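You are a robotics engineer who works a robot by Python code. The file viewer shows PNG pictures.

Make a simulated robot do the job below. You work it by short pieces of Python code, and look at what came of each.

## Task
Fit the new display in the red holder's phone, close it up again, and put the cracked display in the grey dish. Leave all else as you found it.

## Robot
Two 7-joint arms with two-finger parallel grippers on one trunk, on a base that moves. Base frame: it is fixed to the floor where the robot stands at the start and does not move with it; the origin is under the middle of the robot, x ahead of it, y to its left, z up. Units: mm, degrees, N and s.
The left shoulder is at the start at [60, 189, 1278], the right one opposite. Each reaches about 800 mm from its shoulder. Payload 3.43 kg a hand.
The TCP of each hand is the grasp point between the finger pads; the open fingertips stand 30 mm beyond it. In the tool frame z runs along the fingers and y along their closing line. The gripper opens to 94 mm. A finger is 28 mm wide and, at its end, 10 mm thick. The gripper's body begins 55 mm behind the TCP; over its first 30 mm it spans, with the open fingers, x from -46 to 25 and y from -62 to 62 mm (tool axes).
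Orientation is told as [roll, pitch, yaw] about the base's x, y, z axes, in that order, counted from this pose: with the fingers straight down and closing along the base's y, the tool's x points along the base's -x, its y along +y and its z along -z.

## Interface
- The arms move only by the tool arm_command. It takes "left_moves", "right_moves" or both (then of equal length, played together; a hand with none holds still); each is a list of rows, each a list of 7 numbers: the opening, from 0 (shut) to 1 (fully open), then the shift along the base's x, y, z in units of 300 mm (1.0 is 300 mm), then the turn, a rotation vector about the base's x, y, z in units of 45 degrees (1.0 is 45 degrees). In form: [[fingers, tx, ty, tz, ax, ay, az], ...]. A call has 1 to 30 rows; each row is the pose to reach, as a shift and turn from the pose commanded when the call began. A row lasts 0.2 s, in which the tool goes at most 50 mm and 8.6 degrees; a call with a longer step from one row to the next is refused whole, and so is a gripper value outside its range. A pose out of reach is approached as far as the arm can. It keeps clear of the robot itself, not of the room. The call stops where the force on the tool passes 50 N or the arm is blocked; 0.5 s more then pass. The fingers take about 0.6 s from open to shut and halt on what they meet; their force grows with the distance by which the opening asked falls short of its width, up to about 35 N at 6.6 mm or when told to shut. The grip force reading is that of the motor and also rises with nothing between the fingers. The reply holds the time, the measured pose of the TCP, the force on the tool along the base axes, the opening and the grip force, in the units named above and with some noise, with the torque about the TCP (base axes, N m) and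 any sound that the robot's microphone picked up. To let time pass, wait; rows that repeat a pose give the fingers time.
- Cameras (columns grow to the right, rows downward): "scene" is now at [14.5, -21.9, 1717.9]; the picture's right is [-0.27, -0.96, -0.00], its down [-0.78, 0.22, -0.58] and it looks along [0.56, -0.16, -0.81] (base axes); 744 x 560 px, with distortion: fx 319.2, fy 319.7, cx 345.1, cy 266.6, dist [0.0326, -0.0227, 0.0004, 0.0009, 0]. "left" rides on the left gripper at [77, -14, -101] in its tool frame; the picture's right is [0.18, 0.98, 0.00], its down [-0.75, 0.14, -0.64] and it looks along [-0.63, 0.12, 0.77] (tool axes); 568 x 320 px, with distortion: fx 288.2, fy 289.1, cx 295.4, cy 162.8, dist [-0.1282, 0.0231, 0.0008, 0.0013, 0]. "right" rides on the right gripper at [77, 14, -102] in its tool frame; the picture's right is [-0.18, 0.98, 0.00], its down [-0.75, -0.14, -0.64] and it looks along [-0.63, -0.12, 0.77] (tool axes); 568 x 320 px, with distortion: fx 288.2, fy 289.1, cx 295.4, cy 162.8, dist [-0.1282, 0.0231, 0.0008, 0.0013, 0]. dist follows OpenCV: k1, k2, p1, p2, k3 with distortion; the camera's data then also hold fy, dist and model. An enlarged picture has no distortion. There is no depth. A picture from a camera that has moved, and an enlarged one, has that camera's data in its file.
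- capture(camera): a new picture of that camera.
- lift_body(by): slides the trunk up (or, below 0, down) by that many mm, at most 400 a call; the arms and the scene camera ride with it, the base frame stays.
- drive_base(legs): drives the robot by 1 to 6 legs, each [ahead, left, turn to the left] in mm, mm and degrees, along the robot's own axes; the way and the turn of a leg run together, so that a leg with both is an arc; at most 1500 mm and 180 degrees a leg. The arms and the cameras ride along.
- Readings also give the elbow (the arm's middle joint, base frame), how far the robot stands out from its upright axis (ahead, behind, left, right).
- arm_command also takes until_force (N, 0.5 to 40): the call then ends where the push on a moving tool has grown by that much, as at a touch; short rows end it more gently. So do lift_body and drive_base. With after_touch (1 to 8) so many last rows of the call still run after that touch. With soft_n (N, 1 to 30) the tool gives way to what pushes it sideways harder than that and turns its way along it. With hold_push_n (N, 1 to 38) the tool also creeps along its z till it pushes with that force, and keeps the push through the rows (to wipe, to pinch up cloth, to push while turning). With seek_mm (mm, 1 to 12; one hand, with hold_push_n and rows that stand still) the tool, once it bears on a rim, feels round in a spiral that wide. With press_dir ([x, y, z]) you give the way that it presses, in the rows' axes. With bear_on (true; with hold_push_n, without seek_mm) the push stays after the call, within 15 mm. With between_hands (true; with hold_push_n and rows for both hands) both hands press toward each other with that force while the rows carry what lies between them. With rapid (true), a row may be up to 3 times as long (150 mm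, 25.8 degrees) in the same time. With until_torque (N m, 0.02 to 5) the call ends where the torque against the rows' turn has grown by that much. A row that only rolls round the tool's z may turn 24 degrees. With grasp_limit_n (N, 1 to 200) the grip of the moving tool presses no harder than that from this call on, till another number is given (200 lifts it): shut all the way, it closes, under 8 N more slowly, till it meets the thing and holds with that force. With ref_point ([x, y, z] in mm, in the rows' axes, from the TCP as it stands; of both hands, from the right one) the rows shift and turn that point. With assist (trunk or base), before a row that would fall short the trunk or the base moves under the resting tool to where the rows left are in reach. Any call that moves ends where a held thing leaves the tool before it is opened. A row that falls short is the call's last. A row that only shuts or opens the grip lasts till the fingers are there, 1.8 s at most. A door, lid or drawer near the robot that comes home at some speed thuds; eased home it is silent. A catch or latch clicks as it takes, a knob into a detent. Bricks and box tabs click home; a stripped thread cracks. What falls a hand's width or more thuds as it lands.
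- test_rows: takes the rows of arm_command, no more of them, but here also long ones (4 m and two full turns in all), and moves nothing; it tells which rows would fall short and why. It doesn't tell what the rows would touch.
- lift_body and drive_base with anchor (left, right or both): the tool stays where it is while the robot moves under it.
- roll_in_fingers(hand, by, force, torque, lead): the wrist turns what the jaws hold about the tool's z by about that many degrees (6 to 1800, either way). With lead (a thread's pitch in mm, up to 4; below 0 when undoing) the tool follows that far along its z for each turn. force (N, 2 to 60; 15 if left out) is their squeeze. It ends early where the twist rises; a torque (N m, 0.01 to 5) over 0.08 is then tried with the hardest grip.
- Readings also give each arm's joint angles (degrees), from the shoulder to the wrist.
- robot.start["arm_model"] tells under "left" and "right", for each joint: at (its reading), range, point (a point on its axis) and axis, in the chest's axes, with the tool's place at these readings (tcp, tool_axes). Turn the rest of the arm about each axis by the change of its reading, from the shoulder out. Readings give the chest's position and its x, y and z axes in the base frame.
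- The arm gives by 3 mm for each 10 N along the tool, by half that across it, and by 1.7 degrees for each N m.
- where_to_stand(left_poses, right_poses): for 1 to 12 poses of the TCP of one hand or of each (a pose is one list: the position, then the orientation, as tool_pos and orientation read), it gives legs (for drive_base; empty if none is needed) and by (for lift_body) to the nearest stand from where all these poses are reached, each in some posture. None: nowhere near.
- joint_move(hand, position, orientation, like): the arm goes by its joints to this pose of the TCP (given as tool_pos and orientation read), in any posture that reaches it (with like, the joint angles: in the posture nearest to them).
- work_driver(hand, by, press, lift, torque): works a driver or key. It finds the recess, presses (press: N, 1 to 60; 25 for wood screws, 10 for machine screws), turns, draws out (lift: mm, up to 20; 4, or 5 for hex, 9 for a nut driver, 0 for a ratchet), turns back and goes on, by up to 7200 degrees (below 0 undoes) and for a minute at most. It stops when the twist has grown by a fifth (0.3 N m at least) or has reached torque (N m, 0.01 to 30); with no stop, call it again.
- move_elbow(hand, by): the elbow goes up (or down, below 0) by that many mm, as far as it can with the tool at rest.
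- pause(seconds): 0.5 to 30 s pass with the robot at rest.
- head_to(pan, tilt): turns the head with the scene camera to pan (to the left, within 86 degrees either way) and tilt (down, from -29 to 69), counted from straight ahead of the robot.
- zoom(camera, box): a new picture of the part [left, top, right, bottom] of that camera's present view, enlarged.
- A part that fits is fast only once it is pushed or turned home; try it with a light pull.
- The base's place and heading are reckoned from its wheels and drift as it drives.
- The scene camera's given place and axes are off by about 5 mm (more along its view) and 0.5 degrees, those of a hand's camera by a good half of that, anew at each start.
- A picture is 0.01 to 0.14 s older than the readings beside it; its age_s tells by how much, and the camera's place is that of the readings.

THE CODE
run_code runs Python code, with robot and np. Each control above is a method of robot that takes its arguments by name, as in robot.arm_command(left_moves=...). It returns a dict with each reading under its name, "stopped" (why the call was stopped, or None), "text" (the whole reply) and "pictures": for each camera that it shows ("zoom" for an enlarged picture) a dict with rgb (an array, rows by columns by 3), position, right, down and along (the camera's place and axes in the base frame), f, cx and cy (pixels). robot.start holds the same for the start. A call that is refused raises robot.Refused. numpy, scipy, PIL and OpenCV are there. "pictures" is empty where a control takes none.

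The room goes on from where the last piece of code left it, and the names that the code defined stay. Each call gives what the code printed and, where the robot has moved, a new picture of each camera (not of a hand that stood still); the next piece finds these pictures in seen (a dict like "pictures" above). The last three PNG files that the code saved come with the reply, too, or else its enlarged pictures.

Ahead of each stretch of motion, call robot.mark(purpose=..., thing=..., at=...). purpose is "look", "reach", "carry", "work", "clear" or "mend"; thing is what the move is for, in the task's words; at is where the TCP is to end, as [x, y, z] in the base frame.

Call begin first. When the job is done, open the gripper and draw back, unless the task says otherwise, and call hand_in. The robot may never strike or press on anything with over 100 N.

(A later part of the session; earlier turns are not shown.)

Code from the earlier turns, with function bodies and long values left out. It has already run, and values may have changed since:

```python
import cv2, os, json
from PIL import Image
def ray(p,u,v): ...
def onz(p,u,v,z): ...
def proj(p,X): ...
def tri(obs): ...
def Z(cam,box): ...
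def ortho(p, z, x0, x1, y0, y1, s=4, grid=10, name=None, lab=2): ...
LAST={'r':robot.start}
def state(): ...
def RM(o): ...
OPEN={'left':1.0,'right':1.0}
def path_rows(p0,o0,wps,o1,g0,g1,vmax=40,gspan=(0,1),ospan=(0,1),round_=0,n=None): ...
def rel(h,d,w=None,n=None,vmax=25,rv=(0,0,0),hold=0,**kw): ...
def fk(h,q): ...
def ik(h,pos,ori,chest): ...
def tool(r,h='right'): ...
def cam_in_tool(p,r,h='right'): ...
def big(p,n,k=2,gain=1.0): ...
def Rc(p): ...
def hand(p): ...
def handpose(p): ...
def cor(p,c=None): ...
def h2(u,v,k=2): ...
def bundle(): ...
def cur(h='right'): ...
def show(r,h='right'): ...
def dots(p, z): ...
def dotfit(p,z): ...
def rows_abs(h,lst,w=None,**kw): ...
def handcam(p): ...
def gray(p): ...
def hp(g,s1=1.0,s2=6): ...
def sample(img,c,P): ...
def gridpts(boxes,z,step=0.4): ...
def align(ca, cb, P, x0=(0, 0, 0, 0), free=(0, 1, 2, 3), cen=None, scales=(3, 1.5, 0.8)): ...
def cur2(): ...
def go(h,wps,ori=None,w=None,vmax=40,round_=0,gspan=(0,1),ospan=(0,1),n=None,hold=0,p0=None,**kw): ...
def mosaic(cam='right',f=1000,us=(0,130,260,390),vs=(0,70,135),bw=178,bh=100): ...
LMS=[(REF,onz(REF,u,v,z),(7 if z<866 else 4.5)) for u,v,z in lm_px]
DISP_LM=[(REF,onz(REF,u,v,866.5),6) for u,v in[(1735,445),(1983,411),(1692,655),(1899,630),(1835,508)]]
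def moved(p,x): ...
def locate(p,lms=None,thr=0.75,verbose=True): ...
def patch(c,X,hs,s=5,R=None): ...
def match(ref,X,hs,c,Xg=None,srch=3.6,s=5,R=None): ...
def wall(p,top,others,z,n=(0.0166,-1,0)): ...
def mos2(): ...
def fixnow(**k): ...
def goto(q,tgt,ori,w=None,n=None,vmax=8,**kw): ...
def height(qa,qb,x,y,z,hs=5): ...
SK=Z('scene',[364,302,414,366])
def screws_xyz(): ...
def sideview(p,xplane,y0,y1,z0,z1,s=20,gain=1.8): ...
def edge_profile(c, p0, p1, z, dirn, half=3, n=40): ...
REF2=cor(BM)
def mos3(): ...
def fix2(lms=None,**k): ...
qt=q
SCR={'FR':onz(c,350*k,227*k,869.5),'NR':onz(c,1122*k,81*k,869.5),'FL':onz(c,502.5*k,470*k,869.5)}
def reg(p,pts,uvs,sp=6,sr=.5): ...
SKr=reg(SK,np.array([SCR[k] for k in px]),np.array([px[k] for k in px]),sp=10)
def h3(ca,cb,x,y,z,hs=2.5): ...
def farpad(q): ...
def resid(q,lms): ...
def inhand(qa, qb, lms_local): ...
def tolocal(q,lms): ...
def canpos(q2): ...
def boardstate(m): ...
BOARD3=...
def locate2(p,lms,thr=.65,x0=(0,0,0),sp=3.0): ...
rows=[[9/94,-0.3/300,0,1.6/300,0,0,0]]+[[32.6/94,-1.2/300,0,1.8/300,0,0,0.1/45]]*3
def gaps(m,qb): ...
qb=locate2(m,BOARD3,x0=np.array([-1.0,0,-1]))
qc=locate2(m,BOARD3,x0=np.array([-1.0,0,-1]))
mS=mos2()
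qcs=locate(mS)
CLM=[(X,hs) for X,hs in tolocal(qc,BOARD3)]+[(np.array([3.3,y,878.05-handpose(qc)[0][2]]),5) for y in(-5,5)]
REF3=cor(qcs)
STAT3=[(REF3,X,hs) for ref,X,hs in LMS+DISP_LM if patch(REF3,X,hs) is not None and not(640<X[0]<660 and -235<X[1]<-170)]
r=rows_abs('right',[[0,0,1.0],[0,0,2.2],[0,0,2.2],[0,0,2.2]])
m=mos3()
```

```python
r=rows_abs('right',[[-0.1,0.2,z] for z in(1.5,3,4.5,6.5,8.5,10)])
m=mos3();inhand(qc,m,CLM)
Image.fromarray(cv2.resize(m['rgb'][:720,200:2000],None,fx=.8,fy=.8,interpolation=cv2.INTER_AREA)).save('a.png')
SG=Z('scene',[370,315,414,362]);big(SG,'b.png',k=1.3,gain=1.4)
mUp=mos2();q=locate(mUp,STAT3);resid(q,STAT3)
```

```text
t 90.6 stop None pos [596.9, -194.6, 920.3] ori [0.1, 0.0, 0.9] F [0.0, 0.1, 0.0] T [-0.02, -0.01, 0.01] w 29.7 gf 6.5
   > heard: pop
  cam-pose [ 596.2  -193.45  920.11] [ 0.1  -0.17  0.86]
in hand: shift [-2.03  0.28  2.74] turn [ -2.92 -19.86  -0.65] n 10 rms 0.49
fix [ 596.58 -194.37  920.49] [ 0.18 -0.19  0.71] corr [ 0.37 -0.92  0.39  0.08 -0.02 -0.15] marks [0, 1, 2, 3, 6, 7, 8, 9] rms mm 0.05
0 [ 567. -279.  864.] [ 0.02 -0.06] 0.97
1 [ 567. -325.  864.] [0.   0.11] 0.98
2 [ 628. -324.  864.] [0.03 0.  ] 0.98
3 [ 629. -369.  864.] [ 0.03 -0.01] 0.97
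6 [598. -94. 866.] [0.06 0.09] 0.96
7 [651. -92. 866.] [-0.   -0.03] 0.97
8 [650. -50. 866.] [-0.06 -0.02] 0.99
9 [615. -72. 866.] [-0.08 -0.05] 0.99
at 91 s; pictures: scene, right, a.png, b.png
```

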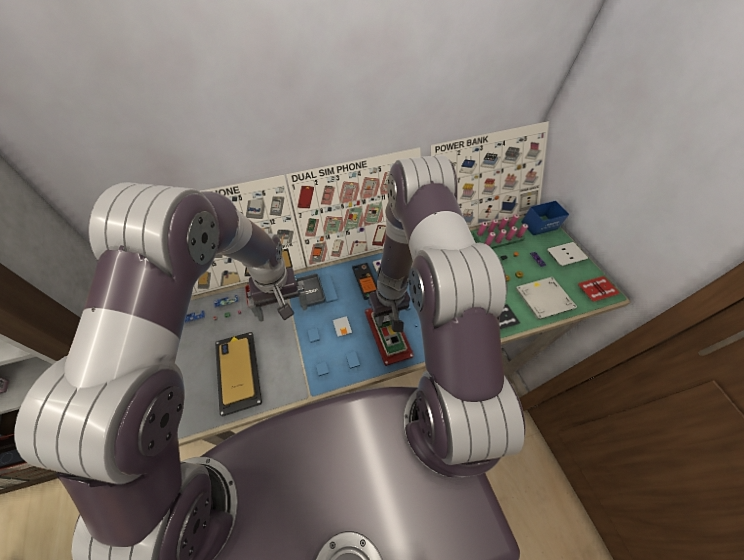

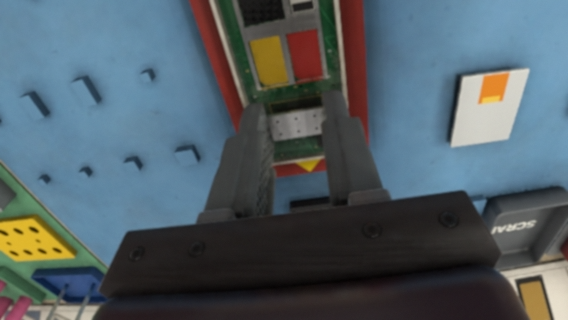

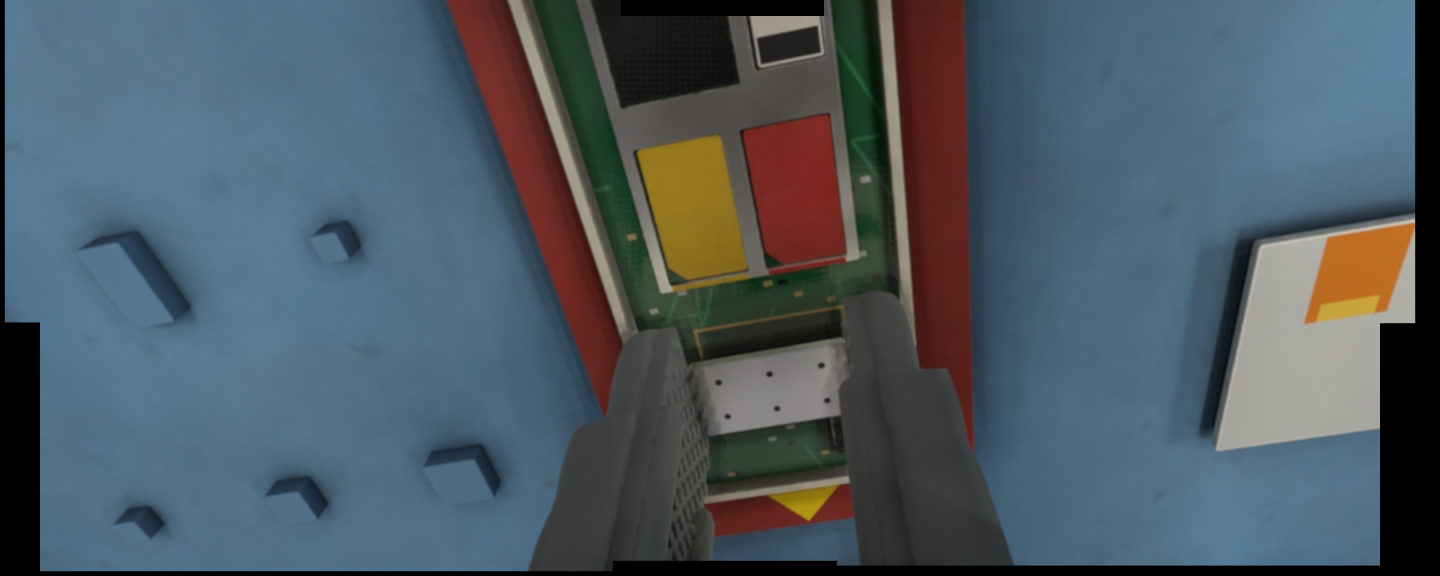

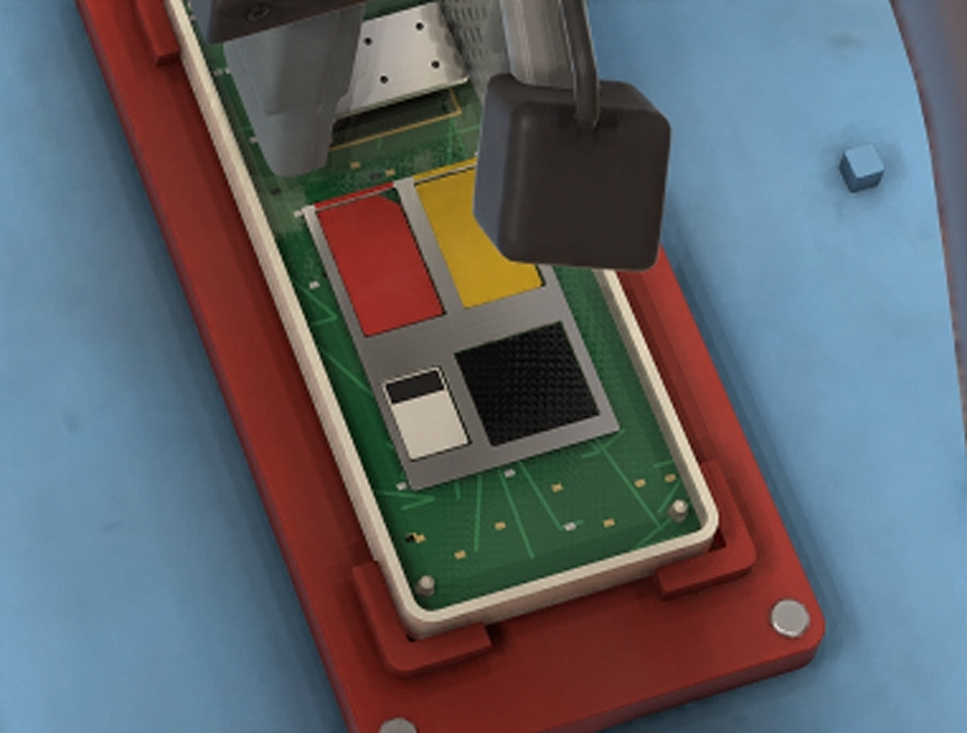

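```python
STAT3=[s for i,s in enumerate(STAT3) if i not in(4,5)]
BOARD4=[(cor(qc),X,hs) for ref,X,hs in BOARD3]
q=locate2(m,BOARD4,x0=np.array([0.5,-0.5,0]),sp=1.5)
inhand(qc,m,CLM[-2:]+[(np.array([-0.6,y,878.05-handpose(qc)[0][2]]),2) for y in(-10,0,10)])
tc,oc=handpose(qc);print('seat pose',tc,oc)
robot.mark(purpose='mend',thing="board's shield can",at=[596.6,-194.3,908.7])
r=goto(q,tc+[0,0,2.6],oc,n=3)
m=mos3();q=locate2(m,BOARD4,x0=np.array([0.5,-0.5,0]),sp=1.5)
```

```text
fix [ 596.15 -194.79  920.63] [ 0.13 -0.18  0.94] corr [-0.05 -1.34  0.52  0.02 -0.01  0.08] marks [0, 1, 2, 3, 4, 6, 7, 8, 9, 11, 12, 13] rms mm 0.44
in hand: shift [ 0.03  0.01 -0.06] turn [-0.15 -0.05 -0.08] n 5 rms 0.00
seat pose [ 596.61 -194.27  908.71] [0.07 0.05 0.85]
t 91.5 stop None pos [596.0, -193.8, 912.4] ori [0.1, 0.0, 0.9] F [-0.2, -1.2, 0.2] T [0.04, -0.01, 0.0] w 29.7 gf 5.5
  cam-pose [ 596.07 -192.    910.45] [0.13 0.09 1.02]
fix [ 596.37 -193.86  910.58] [0.09 0.15 0.89] corr [ 0.3  -1.86  0.13 -0.04  0.06 -0.12] marks [0, 1, 2, 3, 4, 6, 7, 8, 9, 10, 11, 12, 13] rms mm 0.28
at 92 s; pictures: scene, right, 600_zoom.png, 601_zoom.png, 602_zoom.png
```

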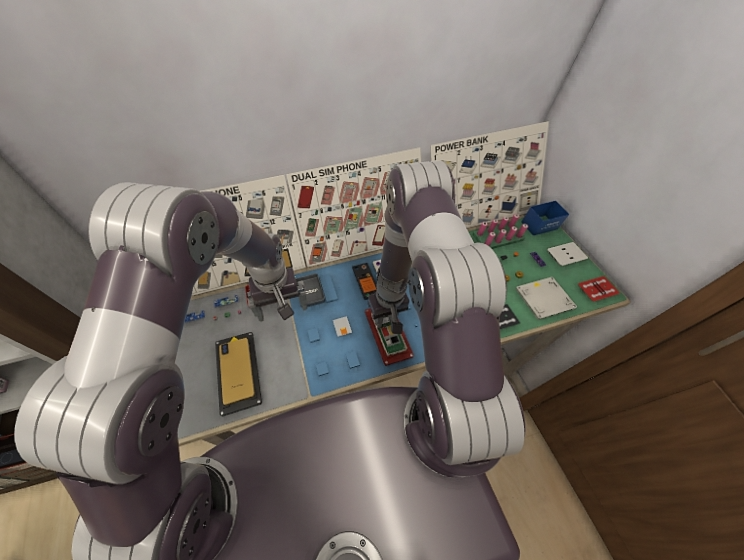

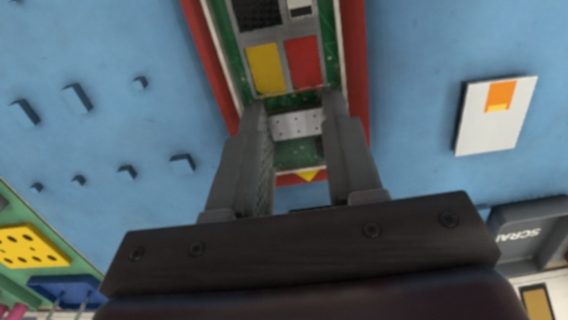

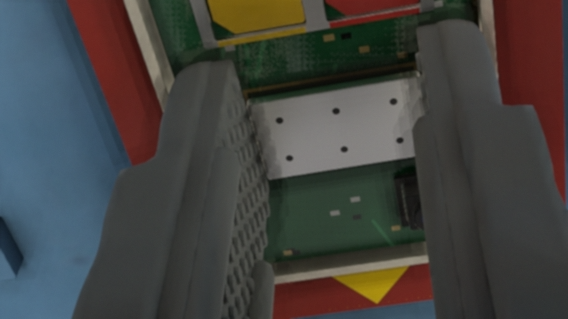

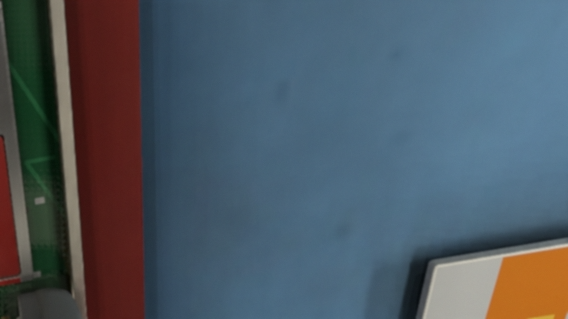

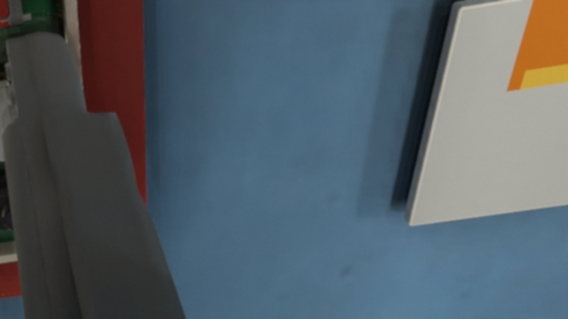

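```python
cq=cor(qc)
BOARD4=[b for i,b in enumerate(BOARD4) if i in(0,1,2,3,4,6,7,8,9,13)]+[(cq,np.array(X,float),hs) for X,hs in[((619,-196,876.05),4),((586,-186,876.05),2.5),((583.5,-192,876.05),2)]]
robot.mark(purpose='work',thing="board's shield can",at=[596.6,-194.3,908.5])
r=rows_abs('right',[[0.2,-0.4,-0.9*k] for k in range(1,9)],until_force=11)
m=mos3();q=locate2(m,BOARD4,x0=np.array([0.5,-0.5,0]),sp=1.5);qs=locate(mos2(),STAT3)
inhand(qc,m,CLM[-2:]+[(np.array([-0.6,y,878.05-handpose(qc)[0][2]]),2) for y in(-10,0,10)])
```

```text
t 93.8 stop stopped in row 8 (right hand): the force on the tool changed by as much as was asked; the commanded pose now lies on the row's line, as far along as the tool got pos [595.8, -195.5, 909.2] ori [0.1, 0.0, 0.9] F [-0.8, -0.4, -0.2] T [-0.01, -0.01, -0.02] w 29.7 gf 6.0
   > heard: snap
   > stopped in row 8 (right hand): the force on the tool changed by as much as was asked; the commanded pose now lies on the row's line, as far along as the tool got
  cam-pose [ 597.47 -194.18  908.02] [ 0.09 -0.03  0.94]
fix [ 596.6  -194.3   908.65] [ 0.08 -0.01  0.91] corr [-0.87 -0.12  0.63 -0.    0.02 -0.03] marks [0, 1, 2, 3, 4, 5, 6, 7, 8, 9, 10, 11, 12] rms mm 0.03
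fix [ 597.57 -194.19  908.67] [ 0.15 -0.04  0.72] corr [ 0.1  -0.02  0.66  0.06 -0.01 -0.21] marks [0, 1, 2, 3, 4, 5, 6, 7] rms mm 0.03
in hand: shift [0.04 0.01 0.03] turn [ 0.02 -0.09 -0.15] n 5 rms 0.00
at 94 s; pictures: scene, 615_zoom.png, 616_zoom.png, 617_zoom.png
```

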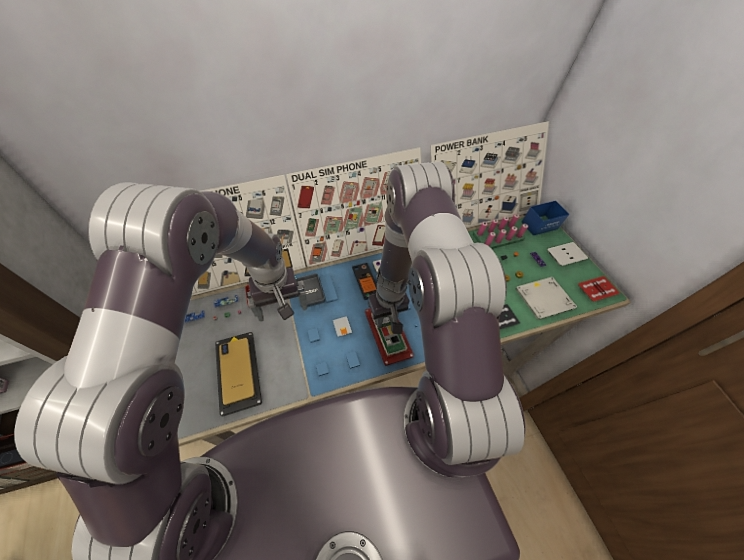

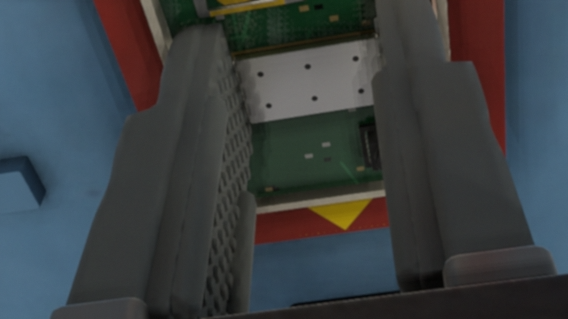

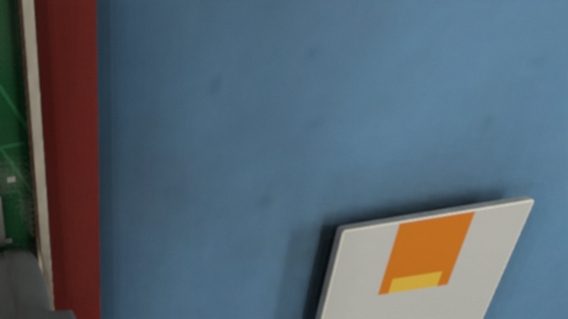

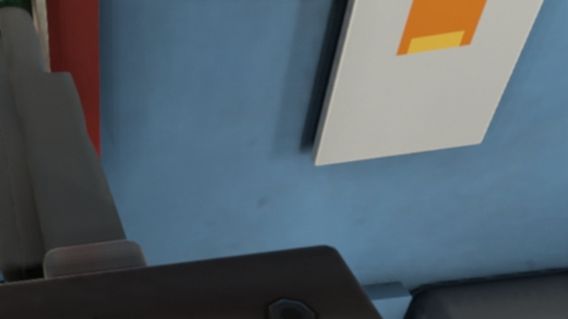

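```python
def best(l,near=None):
    return max(l,key=lambda e:e[1])[0] if near is None else min(l,key=lambda e:abs(e[0]-near))[0]
def centering(m,dz=0):
    hc=handcam(m);zr=878.5-908.67-dz;zt=877.0-908.67;zc=878.05-908.67;out=[]
    for x0,x1 in((-52,-44),(-40,-30),(-26,-18)):
        L=edge_profile(hc,(x0,28.6),(x1,28.6),zr,(0,1),1.2);R=edge_profile(hc,(x0,-29.3),(x1,-29.3),zr,(0,1),1.2)
        l=edge_profile(hc,(x0,19.1),(x1,19.1),zt,(0,1),1.0);r_=edge_profile(hc,(x0,-19.7),(x1,-19.7),zt,(0,1),1.0)
        print(x0,'rim',best(L),best(R),'c %.2f'%((best(L)+best(R))/2),'tray',best(l),best(r_),'c %.2f'%((best(l)+best(r_))/2))
    print('far rim',edge_profile(hc,(36,-12),(36,2),zr,(1,0),3.5),'can far',edge_profile(hc,(11.5,-10),(11.5,5),zc,(1,0),1.5))
centering(m);print('first grip');centering(qc)
print('BM',edge_profile(REF2,(632,-192),(632,-206),878.5,(1,0),3),edge_profile(cor(qt),(607.5,-200),(607.5,-208),878.05,(1,0),1.5))
```

```text
-52 rim 28.55 -29.2 c -0.32 tray 19.05 -19.65 c -0.30
-40 rim 28.6 -29.25 c -0.32 tray 19.1 -19.65 c -0.27
-26 rim 28.65 -29.3 c -0.33 tray 19.15 -19.65 c -0.25
far rim [(35.5, 8.4), (37.65, 7.2)] can far [(11.4, 11.9)]
first grip
-52 rim 28.1 -29.6 c -0.75 tray 19.0 -19.65 c -0.32
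-40 rim 28.15 -29.65 c -0.75 tray 19.05 -19.7 c -0.32
-26 rim 28.2 -29.65 c -0.72 tray 19.1 -19.7 c -0.30
far rim [(36.0, 8.1), (38.15, 7.1)] can far [(11.35, 12.0)]
BM [(631.15, 9.6), (633.2, 7.1)] [(607.45, 11.5)]
at 94 s; pictures: none, as the robot has not moved
```

```python
def scene_off(dz=0,show_=False):
    s=Z('scene',[374,322,416,366]);s=dict(s)
    for k in('position','right','down','along'): pass
    # carry the registration of SK over
    Rr=Rc(SKr)@Rc(SK).T;s['position']=s['position']+(SKr['position']-SK['position'])
    for k in('right','down','along'): s[k]=Rr@s[k]
    out={}
    for nm,L in(('fixed',[(SCR['NL'],5),(SCR['NR'],5),((504,-222,878.5),3),((503,-169,878.5),3),((500,-163,872.7),3)]),('board',[((527,-177,877),3.5),((527.5,-213,877),3.5),((512,-199,876.05),5),((515,-183,876.05),5),((546,-183,877),4)])):
        o=[]
        for X,hs in L:
            X=np.array(X,float);Xg=X+[0,0,dz if nm=='board' else 0];uv,sc=match(SKr,X,hs,s,Xg=Xg)
            if sc>.7: o.append((onz(s,*uv,Xg[2])-Xg)[:2])
        out[nm]=np.array(o)
        if show_: print(nm,np.array(o).T)
    print('board off shell (near end)',np.median(out['board'],0)-np.median(out['fixed'],0));return s
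s=scene_off(show_=True)
```

```text
fixed [[ 0.08  0.11  0.08 -0.07]
 [-0.06 -0.07 -0.18 -0.14]]
board [[ 0.32  0.32  0.35  0.37  0.26]
 [-0.15 -0.05 -0.12 -0.14  0.18]]
board off shell (near end) [ 0.24 -0.01]
at 94 s; pictures: 619_zoom.png
```

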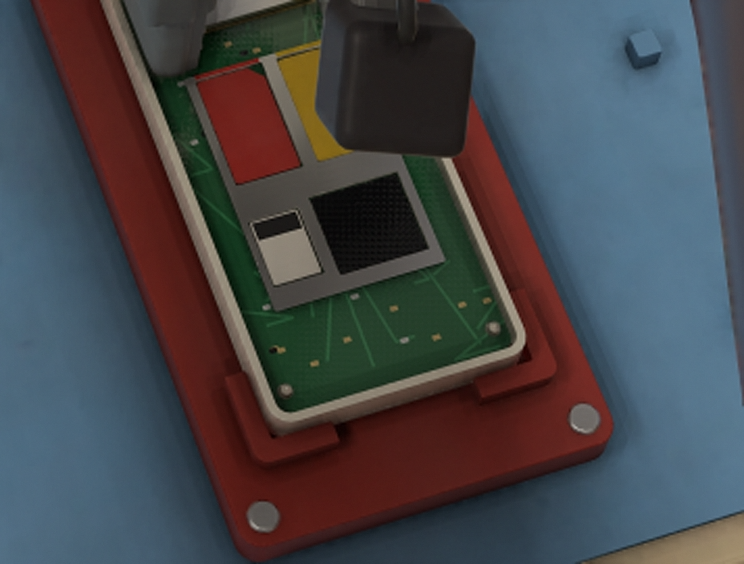

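```python
qc2=q;qc2s=qs
CLM2=tolocal(qc2,BOARD4)
def trunk(by,**kw):
    r=robot.lift_body(by=by,**kw);LAST['r']=r;show(r);print(r['chest position'],r['right_joint angles']);return r
def bcheck():
    m=mos3();x=inhand(qc2,m,CLM2);q=locate(mos2(),STAT3,verbose=False);t,o=handpose(q);t0,o0=handpose(qc2s)
    d=t-t0;do=o-o0;print('hand moved',d,do,'-> board far end y %.2f near end y %.2f x %.2f'%(0.05+d[1]+x[1]+32*np.radians(do[0])+28*np.radians(do[2]+x[5]),d[1]+x[1]+32*np.radians(do[0])-88*np.radians(do[2]+x[5]),0.24+d[0]+x[0]-32*np.radians(do[1])));return m,q
print(state()['chest position'],state()['right_joint angles'])
robot.mark(purpose='work',thing="phone's circuit board",at=[597.5,-194.2,920])
r=trunk(2.5)
m,q=bcheck();s=scene_off(dz=handpose(q)[0][2]-handpose(qc2s)[0][2])
```

```text
[219.2, 39.3, 1285.1] [8.4, 50.9, 26.8, 102.0, 36.7, 0.1, -45.8]
t 94.3 stop None pos [595.4, -195.9, 911.5] ori [0.1, -0.1, 0.9] F [0.7, -1.5, -1.3] T [-0.04, -0.02, -0.02] w 29.7 gf 5.2
[219.2, 39.0, 1285.2] [8.2, 50.6, 26.6, 102.5, 36.8, 0.1, -45.7]
in hand: shift [ 0.   -0.02 -0.01] turn [-0.02 -0.05 -0.  ] n 13 rms 0.02
hand moved [-0.36  0.37  2.14] [-0.01 -0.03 -0.  ] -> board far end y 0.40 near end y 0.36 x -0.10
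board off shell (near end) [-0.03  0.4 ]
at 94 s; pictures: scene, 631_zoom.png, 632_zoom.png, 633_zoom.png
```

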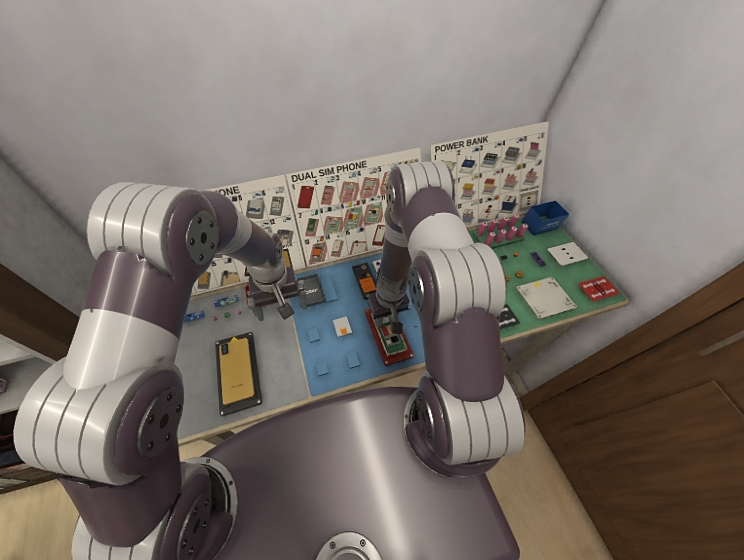

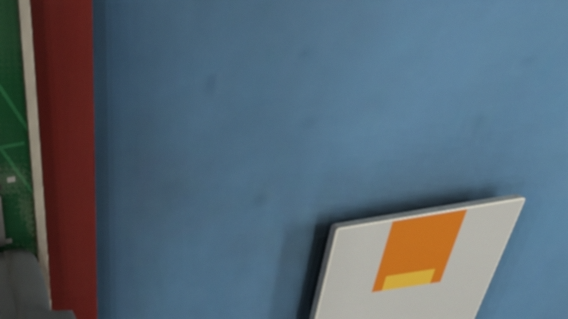

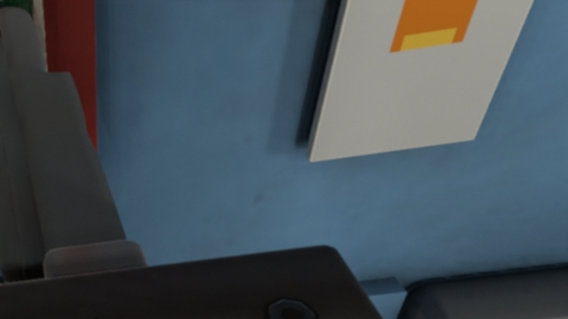

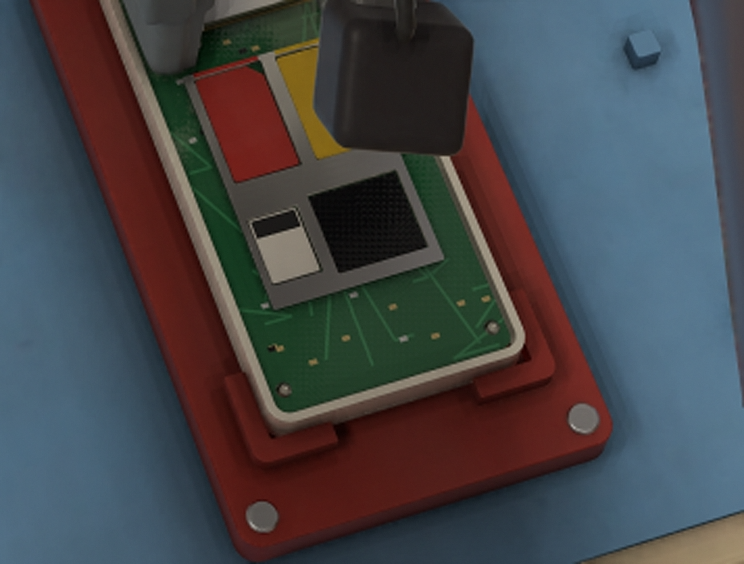

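```python
r=rows_abs('right',[[0,-0.45,0.1],[0,-0.45,0.1],[0,-0.45,0.1]])
m,q=bcheck()
```

```text
t 95.0 stop None pos [595.1, -196.2, 911.7] ori [0.1, 0.0, 0.9] F [0.7, 0.8, 0.9] T [0.02, -0.01, 0.04] w 29.7 gf 5.7
  cam-pose [ 595.71 -193.78  912.47] [0.2  0.06 0.93]
in hand: shift [ 0.01 -0.01 -0.01] turn [-0.01 -0.05 -0.01] n 13 rms 0.01
hand moved [-0.71  0.11  2.45] [0.03 0.04 0.  ] -> board far end y 0.16 near end y 0.12 x -0.48
at 95 s; pictures: scene, 646_zoom.png, 647_zoom.png, 648_zoom.png
```

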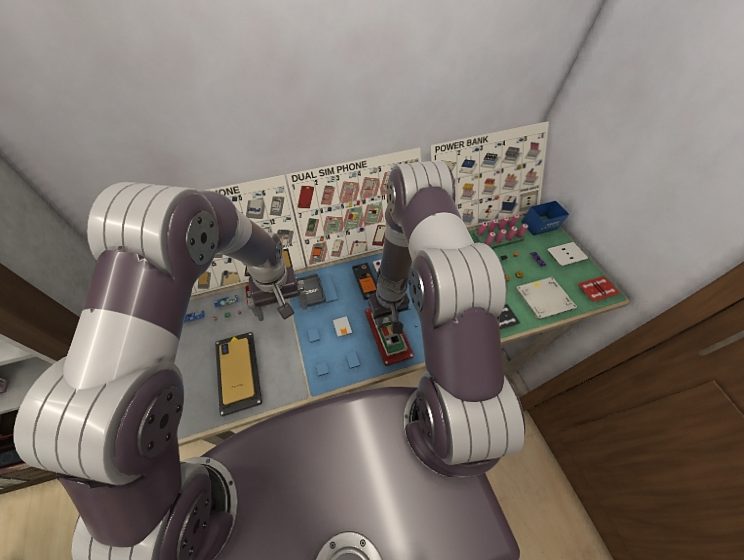

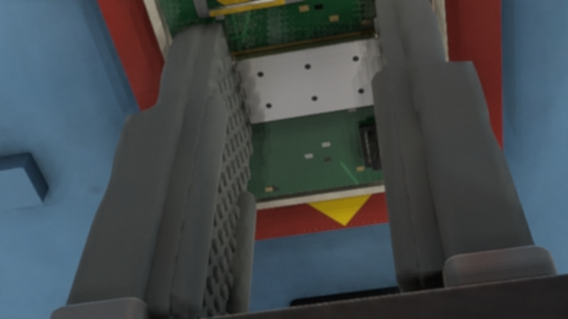

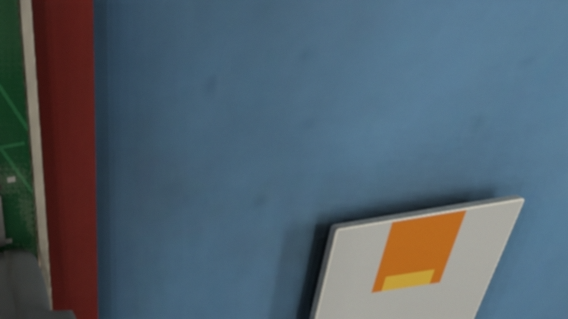

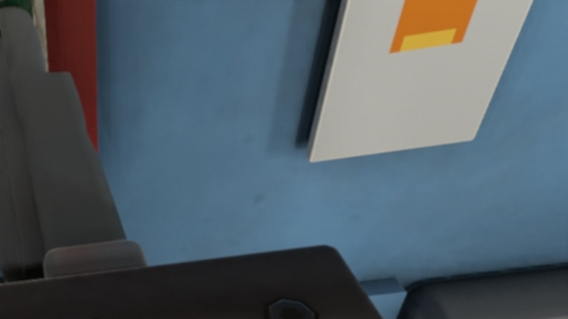

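```python
r=rows_abs('right',[[0.55,-0.05,0.1],[0.55,-0.05,0.4]])
m,q=bcheck()
Image.fromarray(cv2.resize(m['rgb'][:720,500:1700],None,fx=.6,fy=.6,interpolation=cv2.INTER_AREA)).save('a.png')
```

```text
t 95.5 stop None pos [596.8, -196.2, 912.3] ori [0.1, -0.1, 0.9] F [0.1, 0.0, 0.8] T [0.01, 0.02, 0.01] w 29.7 gf 5.9
  cam-pose [ 597.36 -194.92  911.48] [ 0.12 -0.08  0.93]
in hand: shift [ 0.01 -0.01 -0.01] turn [-0.01 -0.06 -0.  ] n 13 rms 0.02
hand moved [ 0.04 -0.41  2.77] [ 0.04 -0.06 -0.  ] -> board far end y -0.35 near end y -0.38 x 0.32
at 96 s; pictures: scene, a.png
```

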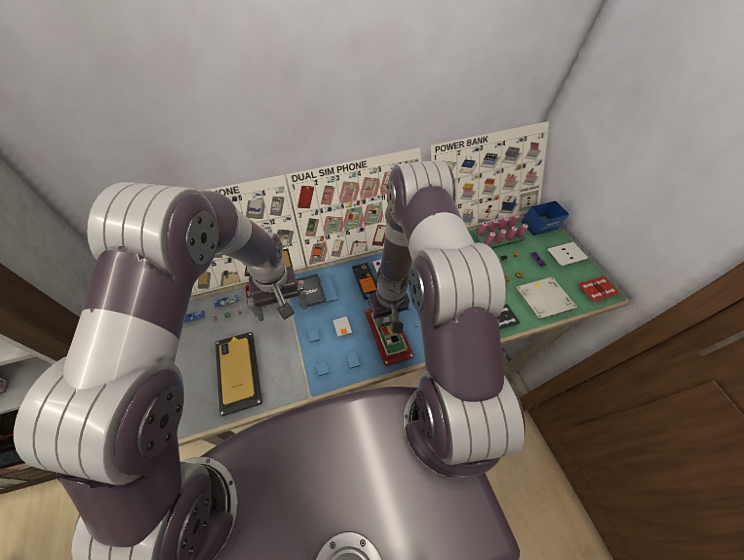

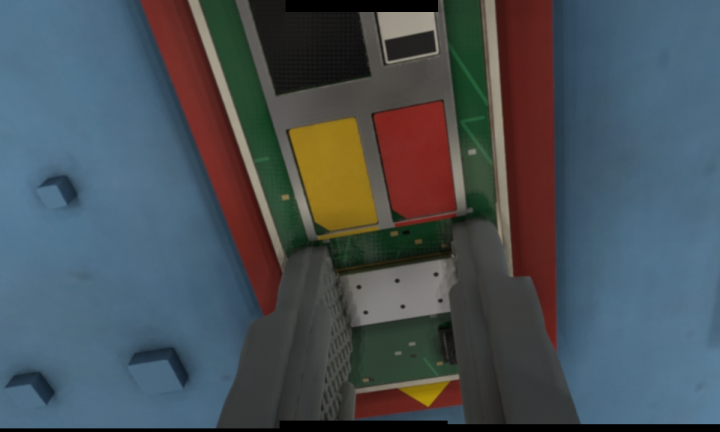

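```python
r=rows_abs('right',[[-0.15,0.25,0.2],[-0.15,0.25,1.0],[-0.15,0.25,2.0]])
m,q=bcheck()
Image.fromarray(cv2.resize(m['rgb'][:720,500:1700],None,fx=.6,fy=.6,interpolation=cv2.INTER_AREA)).save('a.png')
```

```text
t 96.2 stop None pos [597.1, -194.1, 912.4] ori [0.1, 0.0, 0.9] F [-0.1, -0.2, -0.1] T [0.01, 0.03, -0.02] w 29.7 gf 6.0
  cam-pose [ 597.09 -194.48  912.19] [0.1  0.07 0.92]
in hand: shift [ 0.01 -0.01 -0.01] turn [-0.01 -0.07 -0.  ] n 13 rms 0.02
hand moved [0.13 0.18 3.94] [ 0.04  0.02 -0.01] -> board far end y 0.23 near end y 0.21 x 0.37
at 96 s; pictures: scene, a.png
```

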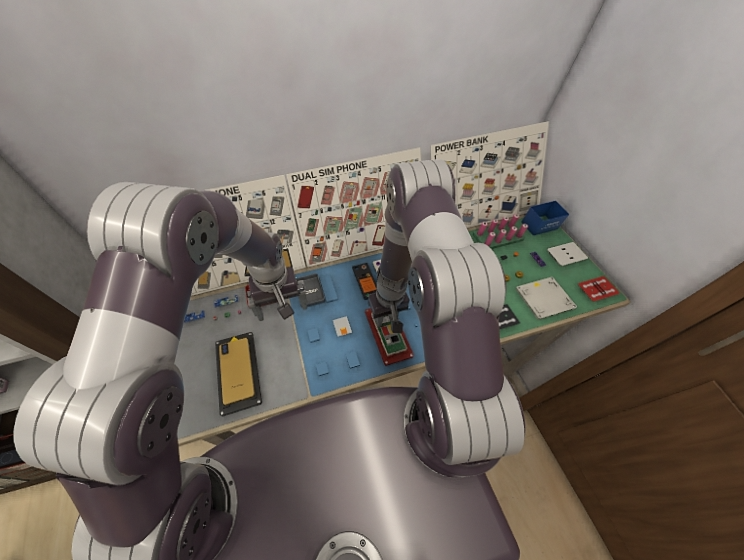

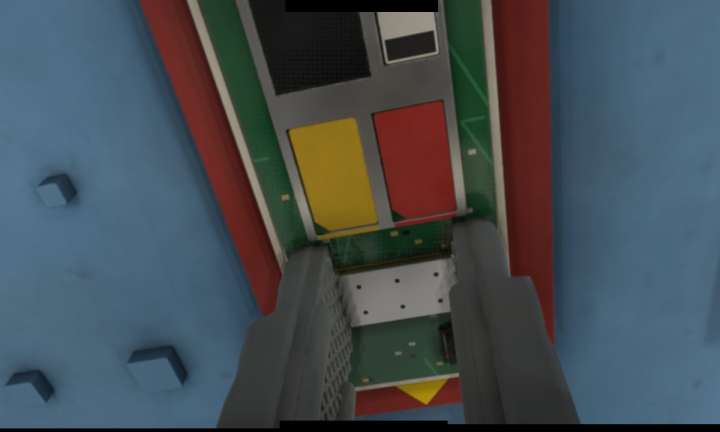

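```python
r=rows_abs('right',[[-0.1,-0.1,0.8],[-0.1,-0.1,2.0],[-0.1,-0.1,3.6],[-0.1,-0.1,5.0]])
m,q=bcheck()
SG=Z('scene',[370,315,414,362]);big(SG,'b.png',k=1.3,gain=1.4)
LL=Z('left',[0,0,85,30]);big(LL,'c.png',gain=1.8)
```

```text
t 97.4 stop None pos [596.5, -195.3, 918.5] ori [0.1, 0.0, 0.9] F [-0.1, 0.0, -0.2] T [0.0, -0.04, -0.02] w 29.7 gf 6.0
  cam-pose [ 597.13 -193.3   918.36] [ 0.09 -0.06  0.99]
in hand: shift [ 0.02 -0.   -0.04] turn [-0.04 -0.07  0.01] n 13 rms 0.02
hand moved [-0.01 -0.18  9.58] [ 0.03 -0.06 -0.01] -> board far end y -0.12 near end y -0.16 x 0.29
at 97 s; pictures: scene, right, b.png, c.png
```

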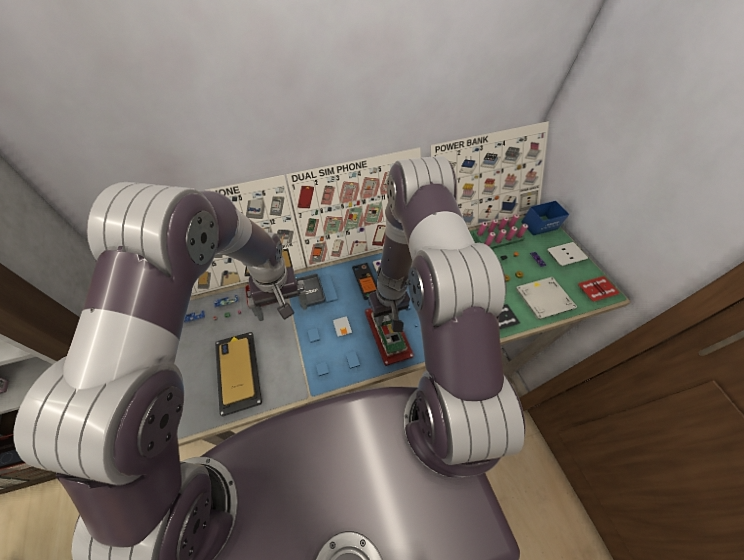

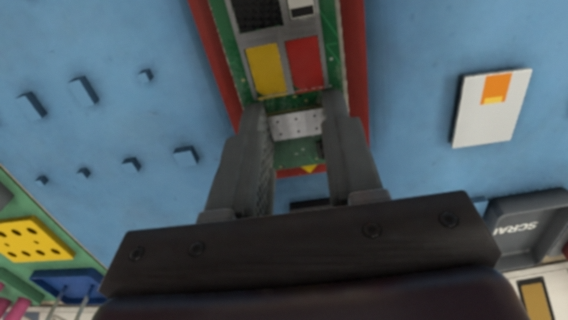

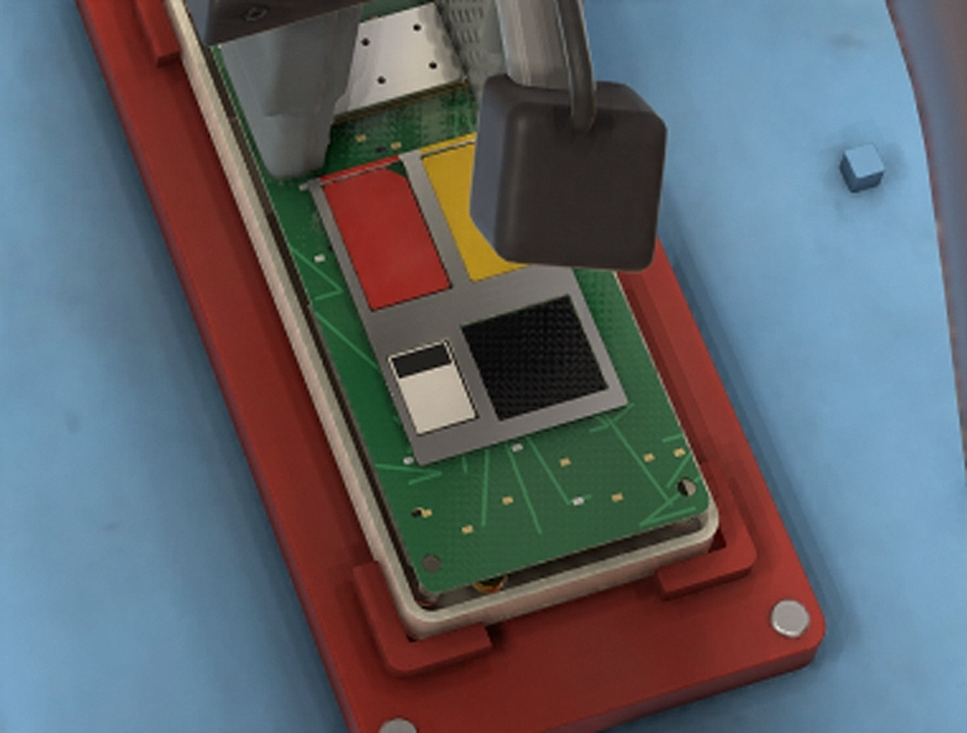

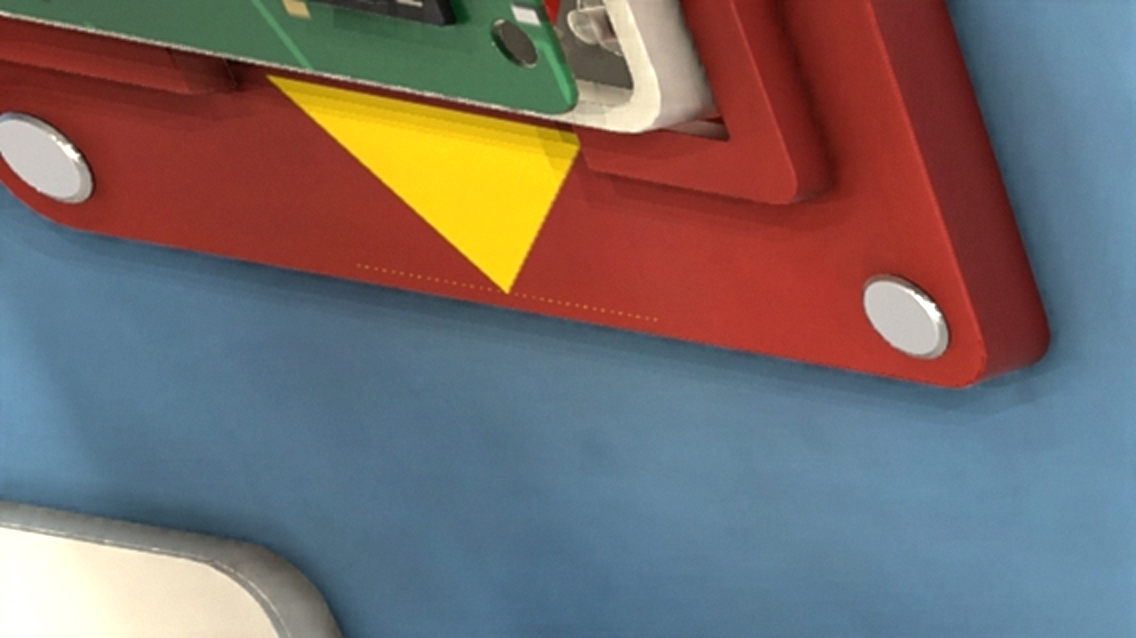

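```python
qb_up=q
robot.mark(purpose='carry',thing="phone's circuit board",at=[769,-123,892])
t,o=handpose(q)
r=go('right',[[t[0]+2,t[1]+1,922],[769,-123,920],[769,-123,896.5]],ori=[0.1,0,0.8],round_=[3,20],vmax=28,p0=t)
m=mos3();inhand(qc2,m,CLM2)
Image.fromarray(cv2.resize(m['rgb'][:720,200:2000],None,fx=.6,fy=.6,interpolation=cv2.INTER_AREA)).save('a.png')
SL=Z('scene',[364,302,414,366]);big(SL,'b.png',gain=1.3)
```

```text
t 100.7 stop None pos [767.4, -123.4, 895.7] ori [-0.2, 0.1, 0.9] F [0.2, 0.3, 0.2] T [0.02, -0.03, -0.02] w 29.7 gf 5.5
  cam-pose [ 768.03 -121.47  895.47] [-0.18  0.06  1.  ]
in hand: shift [ 0.19 -0.02 -0.34] turn [-0.31  0.18  0.01] n 13 rms 0.06
at 101 s; pictures: scene, right, a.png, b.png
```

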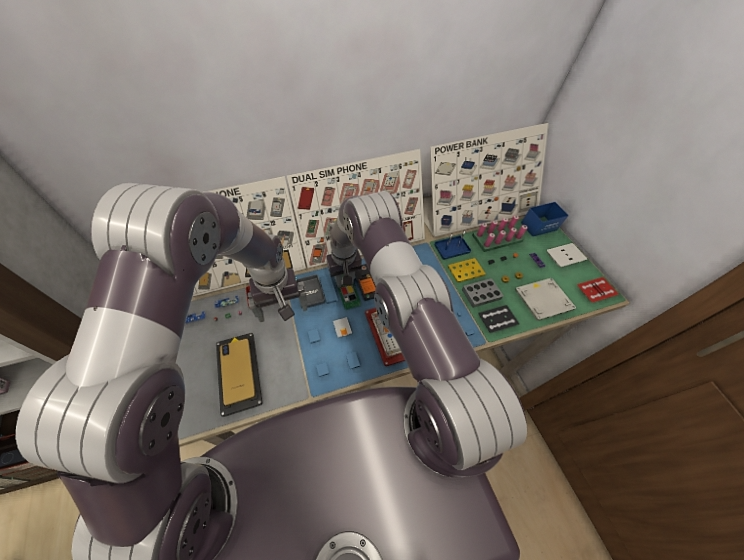

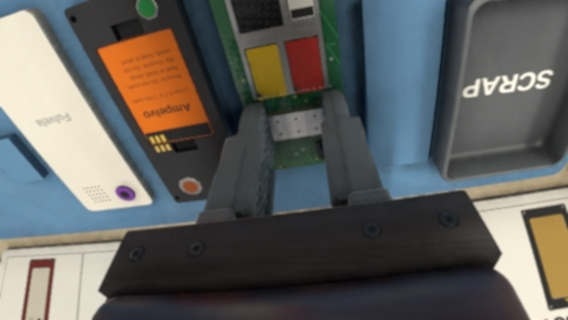

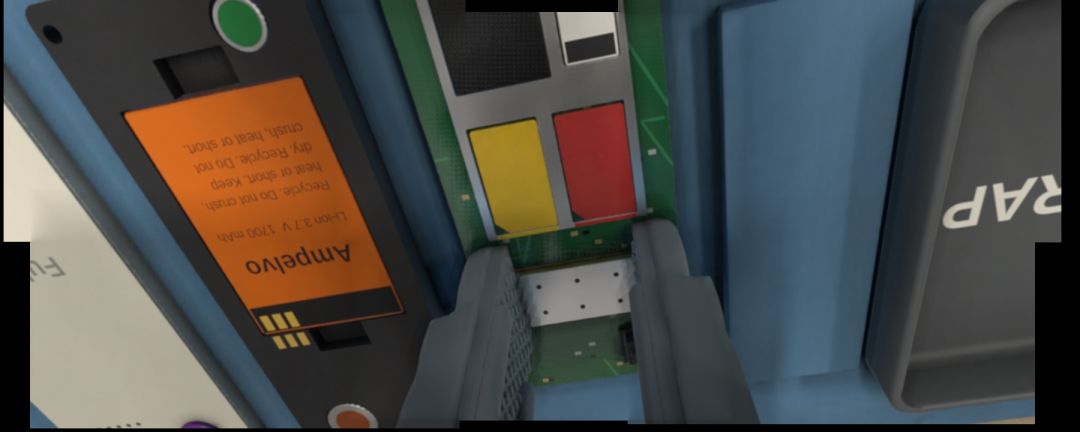

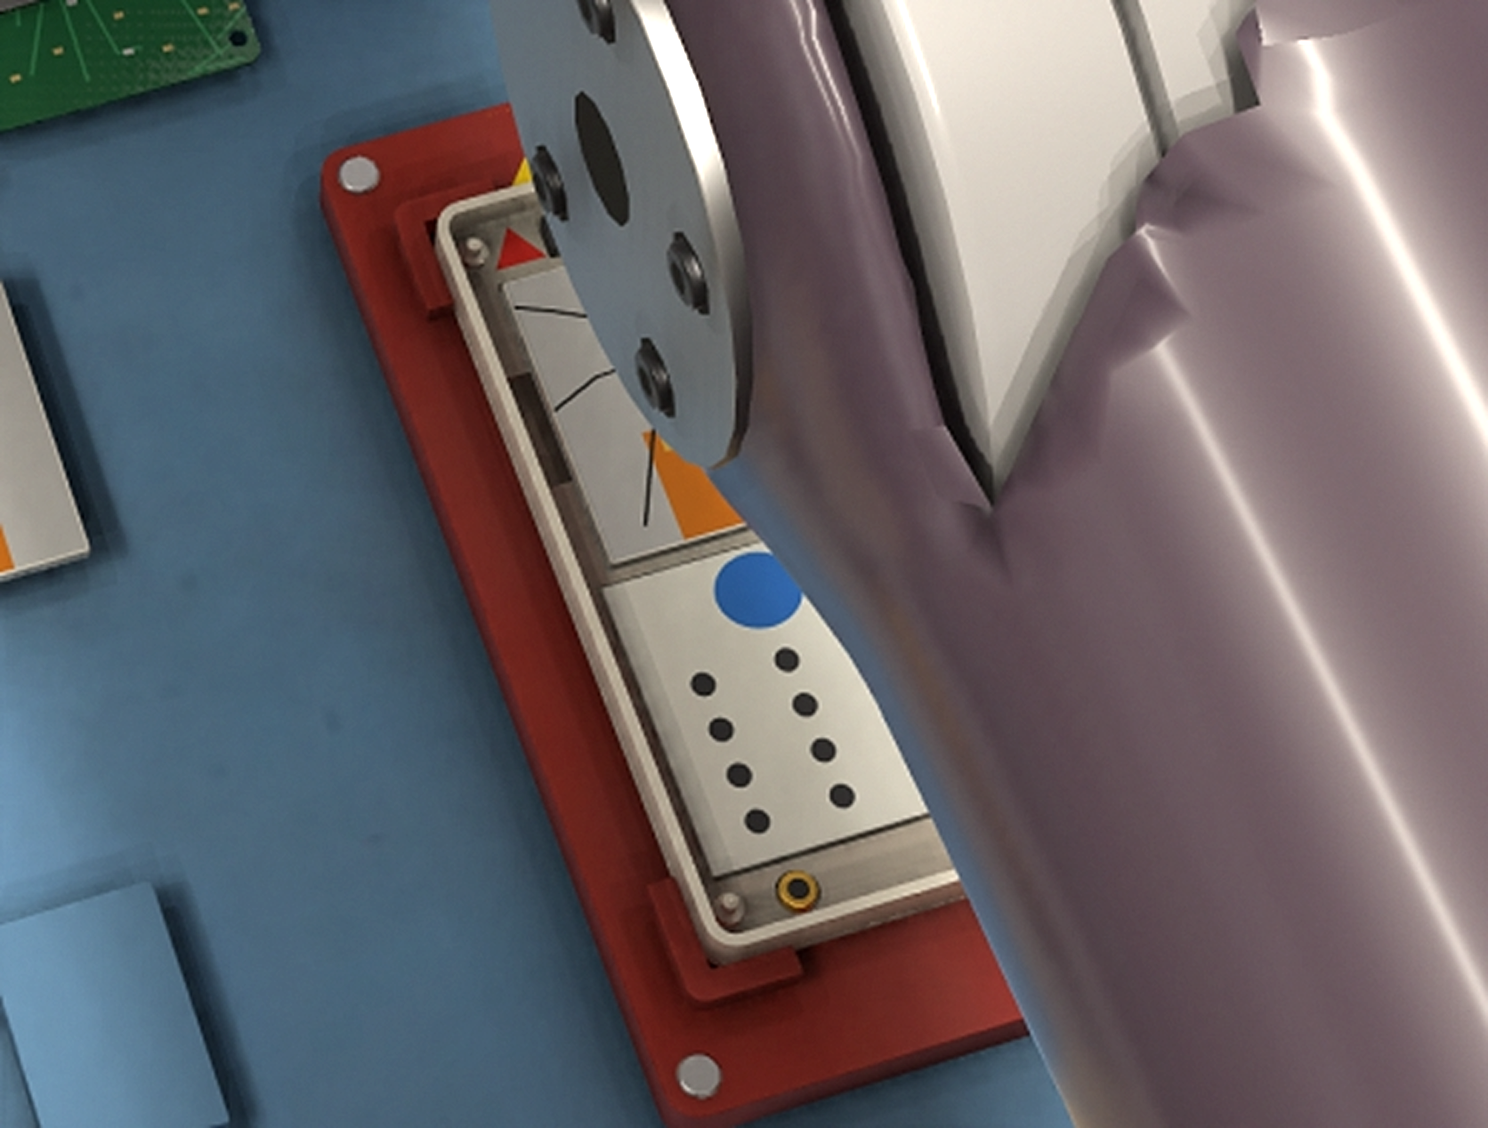

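```python
r=rows_abs('right',[[0,0,-0.8*k,0.15,0,0] for k in range(1,10)],until_force=2)
m=mos3();inhand(qc2,m,CLM2)
Image.fromarray(cv2.resize(m['rgb'][:720,200:2000],None,fx=.6,fy=.6,interpolation=cv2.INTER_AREA)).save('a.png')
```

```text
t 102.5 stop stopped in row 7 (right hand): the force on the tool changed by as much as was asked; the commanded pose now lies on the row's line, as far along as the tool got pos [767.9, -122.7, 893.7] ori [-0.2, 0.1, 0.9] F [-0.5, -0.5, 0.1] T [0.03, 0.0, 0.0] w 29.7 gf 6.5
   > stopped in row 7 (right hand): the force on the tool changed by as much as was asked; the commanded pose now lies on the row's line, as far along as the tool got
  cam-pose [ 768.07 -121.84  893.5 ] [-0.17 -0.05  0.79]
in hand: shift [ 0.19 -0.03 -0.34] turn [-0.21  0.2  -0.  ] n 13 rms 0.06
at 103 s; pictures: scene, a.png
```

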